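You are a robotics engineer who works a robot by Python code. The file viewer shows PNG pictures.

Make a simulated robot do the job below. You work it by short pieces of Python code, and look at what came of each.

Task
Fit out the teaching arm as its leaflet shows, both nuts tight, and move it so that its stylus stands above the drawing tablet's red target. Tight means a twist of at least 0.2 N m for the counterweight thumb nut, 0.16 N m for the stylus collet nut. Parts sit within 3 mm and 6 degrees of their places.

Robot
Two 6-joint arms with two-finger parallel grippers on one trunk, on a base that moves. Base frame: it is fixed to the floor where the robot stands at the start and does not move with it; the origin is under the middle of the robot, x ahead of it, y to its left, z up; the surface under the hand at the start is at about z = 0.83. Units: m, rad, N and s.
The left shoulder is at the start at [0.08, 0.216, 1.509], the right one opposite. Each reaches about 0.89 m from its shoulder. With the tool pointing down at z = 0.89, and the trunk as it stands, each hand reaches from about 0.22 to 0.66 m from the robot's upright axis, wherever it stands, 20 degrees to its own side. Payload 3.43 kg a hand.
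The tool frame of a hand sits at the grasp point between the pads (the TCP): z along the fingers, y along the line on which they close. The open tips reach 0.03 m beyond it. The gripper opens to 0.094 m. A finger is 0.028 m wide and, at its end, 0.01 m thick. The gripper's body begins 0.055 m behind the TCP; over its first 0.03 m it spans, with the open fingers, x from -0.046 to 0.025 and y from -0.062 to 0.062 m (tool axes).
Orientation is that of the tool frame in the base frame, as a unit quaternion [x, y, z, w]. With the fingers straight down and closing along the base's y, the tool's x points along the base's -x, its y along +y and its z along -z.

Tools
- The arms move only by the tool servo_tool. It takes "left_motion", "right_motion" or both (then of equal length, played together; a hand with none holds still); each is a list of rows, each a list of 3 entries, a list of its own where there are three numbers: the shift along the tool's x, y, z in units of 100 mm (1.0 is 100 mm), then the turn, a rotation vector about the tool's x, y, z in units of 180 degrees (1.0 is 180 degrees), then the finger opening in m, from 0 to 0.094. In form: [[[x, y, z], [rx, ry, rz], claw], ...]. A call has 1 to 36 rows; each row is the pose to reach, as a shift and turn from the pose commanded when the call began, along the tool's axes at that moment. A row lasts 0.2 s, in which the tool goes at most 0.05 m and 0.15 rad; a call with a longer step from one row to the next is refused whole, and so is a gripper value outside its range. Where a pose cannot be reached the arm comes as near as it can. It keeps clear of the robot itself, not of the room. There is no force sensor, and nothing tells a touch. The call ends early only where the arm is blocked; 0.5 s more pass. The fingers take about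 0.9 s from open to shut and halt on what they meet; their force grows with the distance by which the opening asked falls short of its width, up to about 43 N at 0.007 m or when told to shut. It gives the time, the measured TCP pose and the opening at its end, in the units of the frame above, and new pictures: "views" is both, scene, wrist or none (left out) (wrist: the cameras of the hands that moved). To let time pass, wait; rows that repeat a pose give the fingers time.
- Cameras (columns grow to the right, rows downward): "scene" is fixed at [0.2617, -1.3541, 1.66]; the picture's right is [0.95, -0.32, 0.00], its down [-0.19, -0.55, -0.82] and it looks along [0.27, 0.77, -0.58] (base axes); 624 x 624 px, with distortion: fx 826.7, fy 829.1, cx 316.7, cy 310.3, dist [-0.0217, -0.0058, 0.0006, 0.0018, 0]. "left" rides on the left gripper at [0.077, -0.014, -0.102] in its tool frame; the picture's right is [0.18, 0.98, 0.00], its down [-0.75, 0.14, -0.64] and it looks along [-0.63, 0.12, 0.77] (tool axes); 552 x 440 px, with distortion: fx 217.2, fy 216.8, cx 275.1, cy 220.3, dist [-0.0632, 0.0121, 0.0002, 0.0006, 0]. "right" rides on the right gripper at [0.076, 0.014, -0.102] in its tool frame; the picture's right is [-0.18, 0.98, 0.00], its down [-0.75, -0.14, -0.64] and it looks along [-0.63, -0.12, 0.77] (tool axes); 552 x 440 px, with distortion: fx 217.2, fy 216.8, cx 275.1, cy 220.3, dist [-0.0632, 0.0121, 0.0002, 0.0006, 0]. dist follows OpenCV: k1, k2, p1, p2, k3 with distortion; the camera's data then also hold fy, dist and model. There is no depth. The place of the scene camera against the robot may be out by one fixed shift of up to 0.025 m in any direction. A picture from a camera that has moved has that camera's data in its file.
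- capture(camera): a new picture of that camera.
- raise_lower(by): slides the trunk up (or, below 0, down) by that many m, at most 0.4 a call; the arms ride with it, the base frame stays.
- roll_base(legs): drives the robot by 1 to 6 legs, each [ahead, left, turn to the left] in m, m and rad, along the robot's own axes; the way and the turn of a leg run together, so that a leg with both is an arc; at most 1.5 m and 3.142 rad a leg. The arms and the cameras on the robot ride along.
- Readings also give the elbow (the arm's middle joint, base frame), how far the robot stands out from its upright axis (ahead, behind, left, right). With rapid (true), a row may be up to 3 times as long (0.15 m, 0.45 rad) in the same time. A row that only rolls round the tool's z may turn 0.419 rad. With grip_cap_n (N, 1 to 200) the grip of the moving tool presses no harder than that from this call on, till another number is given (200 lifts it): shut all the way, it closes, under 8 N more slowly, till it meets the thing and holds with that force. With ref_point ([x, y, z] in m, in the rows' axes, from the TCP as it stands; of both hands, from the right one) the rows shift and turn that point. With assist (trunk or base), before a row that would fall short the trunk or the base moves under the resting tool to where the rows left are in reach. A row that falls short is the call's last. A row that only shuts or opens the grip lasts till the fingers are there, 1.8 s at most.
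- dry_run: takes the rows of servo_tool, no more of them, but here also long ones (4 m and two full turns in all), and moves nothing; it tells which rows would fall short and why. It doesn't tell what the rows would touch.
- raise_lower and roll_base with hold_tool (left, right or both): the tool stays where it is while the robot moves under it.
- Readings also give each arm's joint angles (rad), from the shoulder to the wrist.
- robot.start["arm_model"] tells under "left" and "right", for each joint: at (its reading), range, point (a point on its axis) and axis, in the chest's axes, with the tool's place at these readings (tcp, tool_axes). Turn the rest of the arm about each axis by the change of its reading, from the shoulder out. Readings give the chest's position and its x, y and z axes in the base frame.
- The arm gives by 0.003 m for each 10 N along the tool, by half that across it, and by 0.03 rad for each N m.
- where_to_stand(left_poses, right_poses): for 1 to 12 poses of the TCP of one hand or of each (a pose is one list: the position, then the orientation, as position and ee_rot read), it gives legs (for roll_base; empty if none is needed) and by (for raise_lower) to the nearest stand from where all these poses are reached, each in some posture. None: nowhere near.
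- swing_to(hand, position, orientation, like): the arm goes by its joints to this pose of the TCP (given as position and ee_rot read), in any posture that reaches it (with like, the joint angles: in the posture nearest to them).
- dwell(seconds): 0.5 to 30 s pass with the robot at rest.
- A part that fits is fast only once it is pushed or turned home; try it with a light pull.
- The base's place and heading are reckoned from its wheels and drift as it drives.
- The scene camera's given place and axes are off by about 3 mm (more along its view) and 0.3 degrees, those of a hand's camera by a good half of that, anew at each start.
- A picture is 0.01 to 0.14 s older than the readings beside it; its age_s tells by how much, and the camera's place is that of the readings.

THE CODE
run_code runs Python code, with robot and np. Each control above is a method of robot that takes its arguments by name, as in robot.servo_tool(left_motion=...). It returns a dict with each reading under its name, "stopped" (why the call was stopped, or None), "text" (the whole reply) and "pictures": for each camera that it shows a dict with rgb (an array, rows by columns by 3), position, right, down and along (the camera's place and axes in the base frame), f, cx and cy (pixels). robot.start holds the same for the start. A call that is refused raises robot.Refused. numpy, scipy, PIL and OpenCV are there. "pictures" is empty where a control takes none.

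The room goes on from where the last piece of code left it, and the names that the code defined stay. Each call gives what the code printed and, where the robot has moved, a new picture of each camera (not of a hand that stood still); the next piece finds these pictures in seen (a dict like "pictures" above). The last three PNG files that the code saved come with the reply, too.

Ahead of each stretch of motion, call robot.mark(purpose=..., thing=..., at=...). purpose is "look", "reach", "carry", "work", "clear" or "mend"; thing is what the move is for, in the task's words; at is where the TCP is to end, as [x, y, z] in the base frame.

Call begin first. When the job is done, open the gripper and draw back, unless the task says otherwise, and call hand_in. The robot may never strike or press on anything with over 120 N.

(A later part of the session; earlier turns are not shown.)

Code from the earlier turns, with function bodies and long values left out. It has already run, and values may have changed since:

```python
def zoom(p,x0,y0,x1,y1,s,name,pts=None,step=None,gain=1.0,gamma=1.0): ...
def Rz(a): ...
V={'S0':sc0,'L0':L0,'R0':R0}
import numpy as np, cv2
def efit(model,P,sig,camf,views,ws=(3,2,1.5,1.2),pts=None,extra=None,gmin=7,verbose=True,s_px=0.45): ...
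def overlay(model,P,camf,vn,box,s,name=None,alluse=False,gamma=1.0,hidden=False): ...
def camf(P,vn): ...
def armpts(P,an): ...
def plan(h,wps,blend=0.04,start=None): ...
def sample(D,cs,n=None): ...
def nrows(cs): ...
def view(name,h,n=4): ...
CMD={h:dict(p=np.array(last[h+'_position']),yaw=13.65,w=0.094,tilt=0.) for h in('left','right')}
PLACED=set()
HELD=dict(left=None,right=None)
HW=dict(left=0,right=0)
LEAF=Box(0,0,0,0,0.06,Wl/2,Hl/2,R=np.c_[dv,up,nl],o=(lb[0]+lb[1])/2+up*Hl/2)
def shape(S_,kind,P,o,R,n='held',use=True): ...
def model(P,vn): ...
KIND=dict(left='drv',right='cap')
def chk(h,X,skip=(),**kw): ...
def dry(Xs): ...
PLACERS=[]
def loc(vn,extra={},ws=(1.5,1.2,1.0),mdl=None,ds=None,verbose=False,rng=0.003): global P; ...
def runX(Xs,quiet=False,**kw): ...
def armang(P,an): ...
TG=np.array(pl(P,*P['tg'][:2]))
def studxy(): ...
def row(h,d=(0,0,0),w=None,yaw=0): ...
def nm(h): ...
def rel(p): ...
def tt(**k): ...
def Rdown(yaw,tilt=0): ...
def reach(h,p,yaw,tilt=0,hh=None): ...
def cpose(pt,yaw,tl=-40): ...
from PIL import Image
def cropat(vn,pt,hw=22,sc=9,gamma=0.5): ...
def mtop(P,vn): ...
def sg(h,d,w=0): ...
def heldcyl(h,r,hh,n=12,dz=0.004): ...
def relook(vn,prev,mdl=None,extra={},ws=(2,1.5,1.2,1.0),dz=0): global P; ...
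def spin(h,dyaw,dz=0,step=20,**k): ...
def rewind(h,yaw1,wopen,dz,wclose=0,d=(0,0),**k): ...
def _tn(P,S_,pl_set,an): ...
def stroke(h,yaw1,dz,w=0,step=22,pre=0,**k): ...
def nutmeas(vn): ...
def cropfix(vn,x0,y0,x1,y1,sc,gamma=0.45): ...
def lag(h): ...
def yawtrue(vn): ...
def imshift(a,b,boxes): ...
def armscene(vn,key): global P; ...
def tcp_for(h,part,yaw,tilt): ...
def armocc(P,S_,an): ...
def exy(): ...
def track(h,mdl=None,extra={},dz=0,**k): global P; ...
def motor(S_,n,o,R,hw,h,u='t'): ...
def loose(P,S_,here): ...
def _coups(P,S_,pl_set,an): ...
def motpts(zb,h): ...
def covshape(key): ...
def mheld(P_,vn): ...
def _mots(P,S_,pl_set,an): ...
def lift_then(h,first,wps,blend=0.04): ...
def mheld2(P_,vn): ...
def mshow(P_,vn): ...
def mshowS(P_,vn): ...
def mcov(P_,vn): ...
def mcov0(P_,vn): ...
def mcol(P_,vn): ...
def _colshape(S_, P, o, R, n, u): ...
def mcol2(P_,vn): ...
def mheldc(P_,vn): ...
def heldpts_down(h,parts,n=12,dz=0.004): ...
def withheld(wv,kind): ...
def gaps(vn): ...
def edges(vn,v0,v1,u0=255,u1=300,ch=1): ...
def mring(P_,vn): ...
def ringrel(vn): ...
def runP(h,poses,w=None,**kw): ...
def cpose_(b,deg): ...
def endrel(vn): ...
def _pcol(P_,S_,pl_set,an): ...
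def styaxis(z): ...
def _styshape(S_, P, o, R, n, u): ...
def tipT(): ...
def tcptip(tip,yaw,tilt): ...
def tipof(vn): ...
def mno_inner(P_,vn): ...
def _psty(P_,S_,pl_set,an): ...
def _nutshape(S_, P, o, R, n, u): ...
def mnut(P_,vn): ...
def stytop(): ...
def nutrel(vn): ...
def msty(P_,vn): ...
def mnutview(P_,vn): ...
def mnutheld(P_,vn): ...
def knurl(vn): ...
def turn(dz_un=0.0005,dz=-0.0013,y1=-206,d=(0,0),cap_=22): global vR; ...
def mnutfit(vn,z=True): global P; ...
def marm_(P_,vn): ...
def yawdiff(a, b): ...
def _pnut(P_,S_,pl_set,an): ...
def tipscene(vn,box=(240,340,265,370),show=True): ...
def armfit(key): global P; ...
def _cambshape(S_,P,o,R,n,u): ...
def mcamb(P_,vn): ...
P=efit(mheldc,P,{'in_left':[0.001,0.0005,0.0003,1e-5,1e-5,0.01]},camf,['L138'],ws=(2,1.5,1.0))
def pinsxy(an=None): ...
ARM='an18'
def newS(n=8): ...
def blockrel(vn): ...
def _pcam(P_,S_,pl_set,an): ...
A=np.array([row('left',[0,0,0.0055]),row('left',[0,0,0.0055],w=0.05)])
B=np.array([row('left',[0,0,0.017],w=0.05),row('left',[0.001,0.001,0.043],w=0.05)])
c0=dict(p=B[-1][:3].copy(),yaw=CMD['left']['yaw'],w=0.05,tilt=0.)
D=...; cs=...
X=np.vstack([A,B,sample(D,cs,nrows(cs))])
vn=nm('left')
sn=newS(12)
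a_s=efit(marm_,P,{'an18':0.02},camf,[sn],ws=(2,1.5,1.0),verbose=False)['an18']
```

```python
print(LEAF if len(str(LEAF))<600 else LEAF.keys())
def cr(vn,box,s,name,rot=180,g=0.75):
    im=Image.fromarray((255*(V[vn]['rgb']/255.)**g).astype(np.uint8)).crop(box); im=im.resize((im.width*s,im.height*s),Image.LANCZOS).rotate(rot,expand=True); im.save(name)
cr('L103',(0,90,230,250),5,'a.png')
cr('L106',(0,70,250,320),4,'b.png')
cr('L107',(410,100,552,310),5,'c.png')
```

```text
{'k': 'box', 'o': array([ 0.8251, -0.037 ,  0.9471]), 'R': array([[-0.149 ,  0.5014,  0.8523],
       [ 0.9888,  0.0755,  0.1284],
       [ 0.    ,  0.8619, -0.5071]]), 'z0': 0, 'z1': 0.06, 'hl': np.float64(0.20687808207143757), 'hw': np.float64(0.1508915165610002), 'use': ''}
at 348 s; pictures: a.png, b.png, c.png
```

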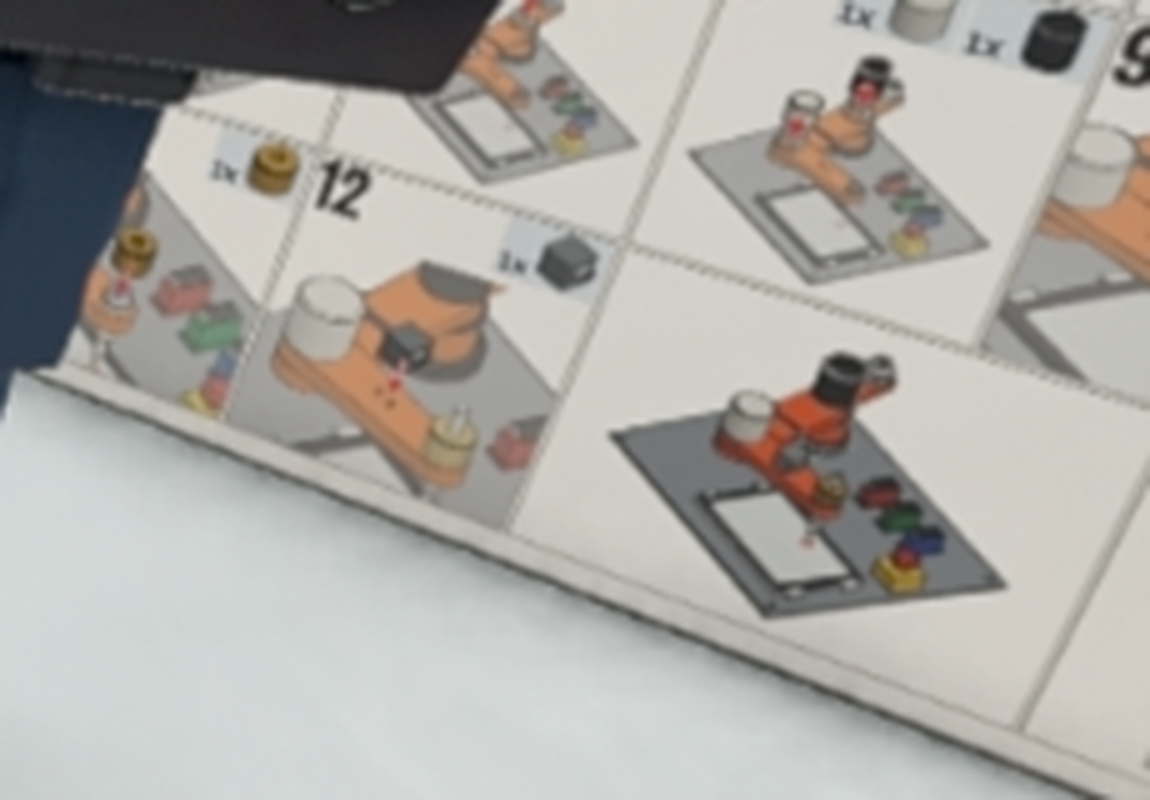

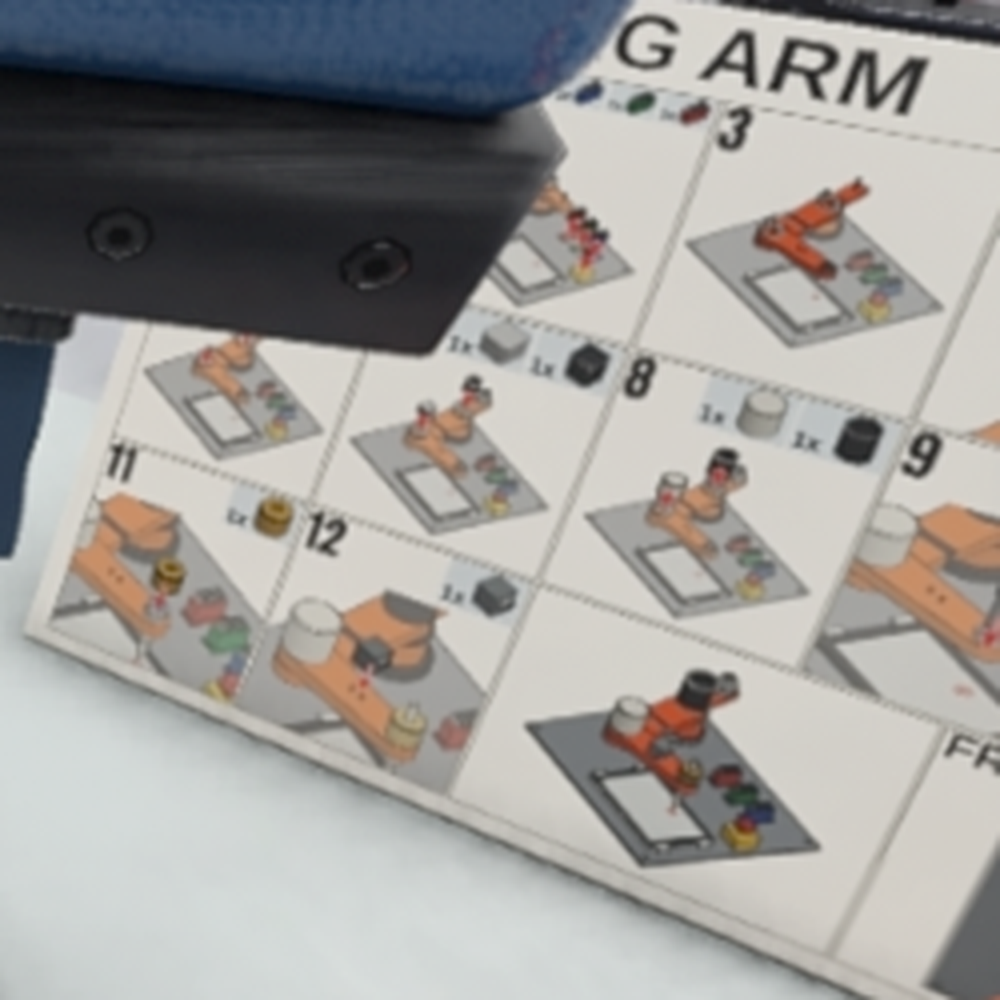

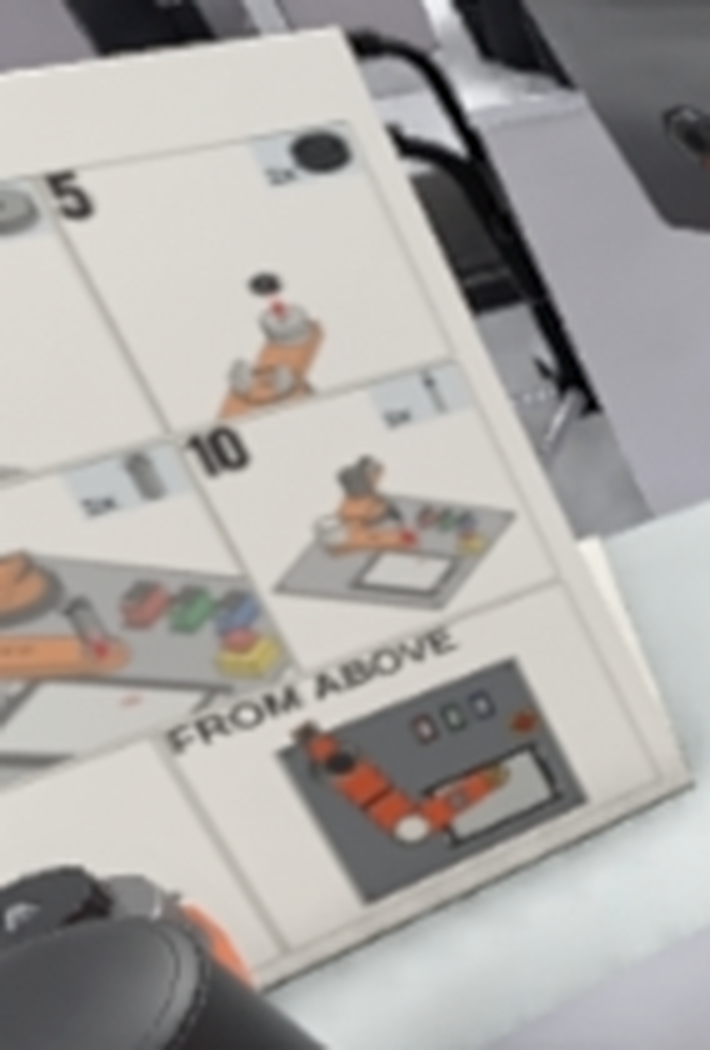

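Request:
hand_in()

```text
Handed in.
```

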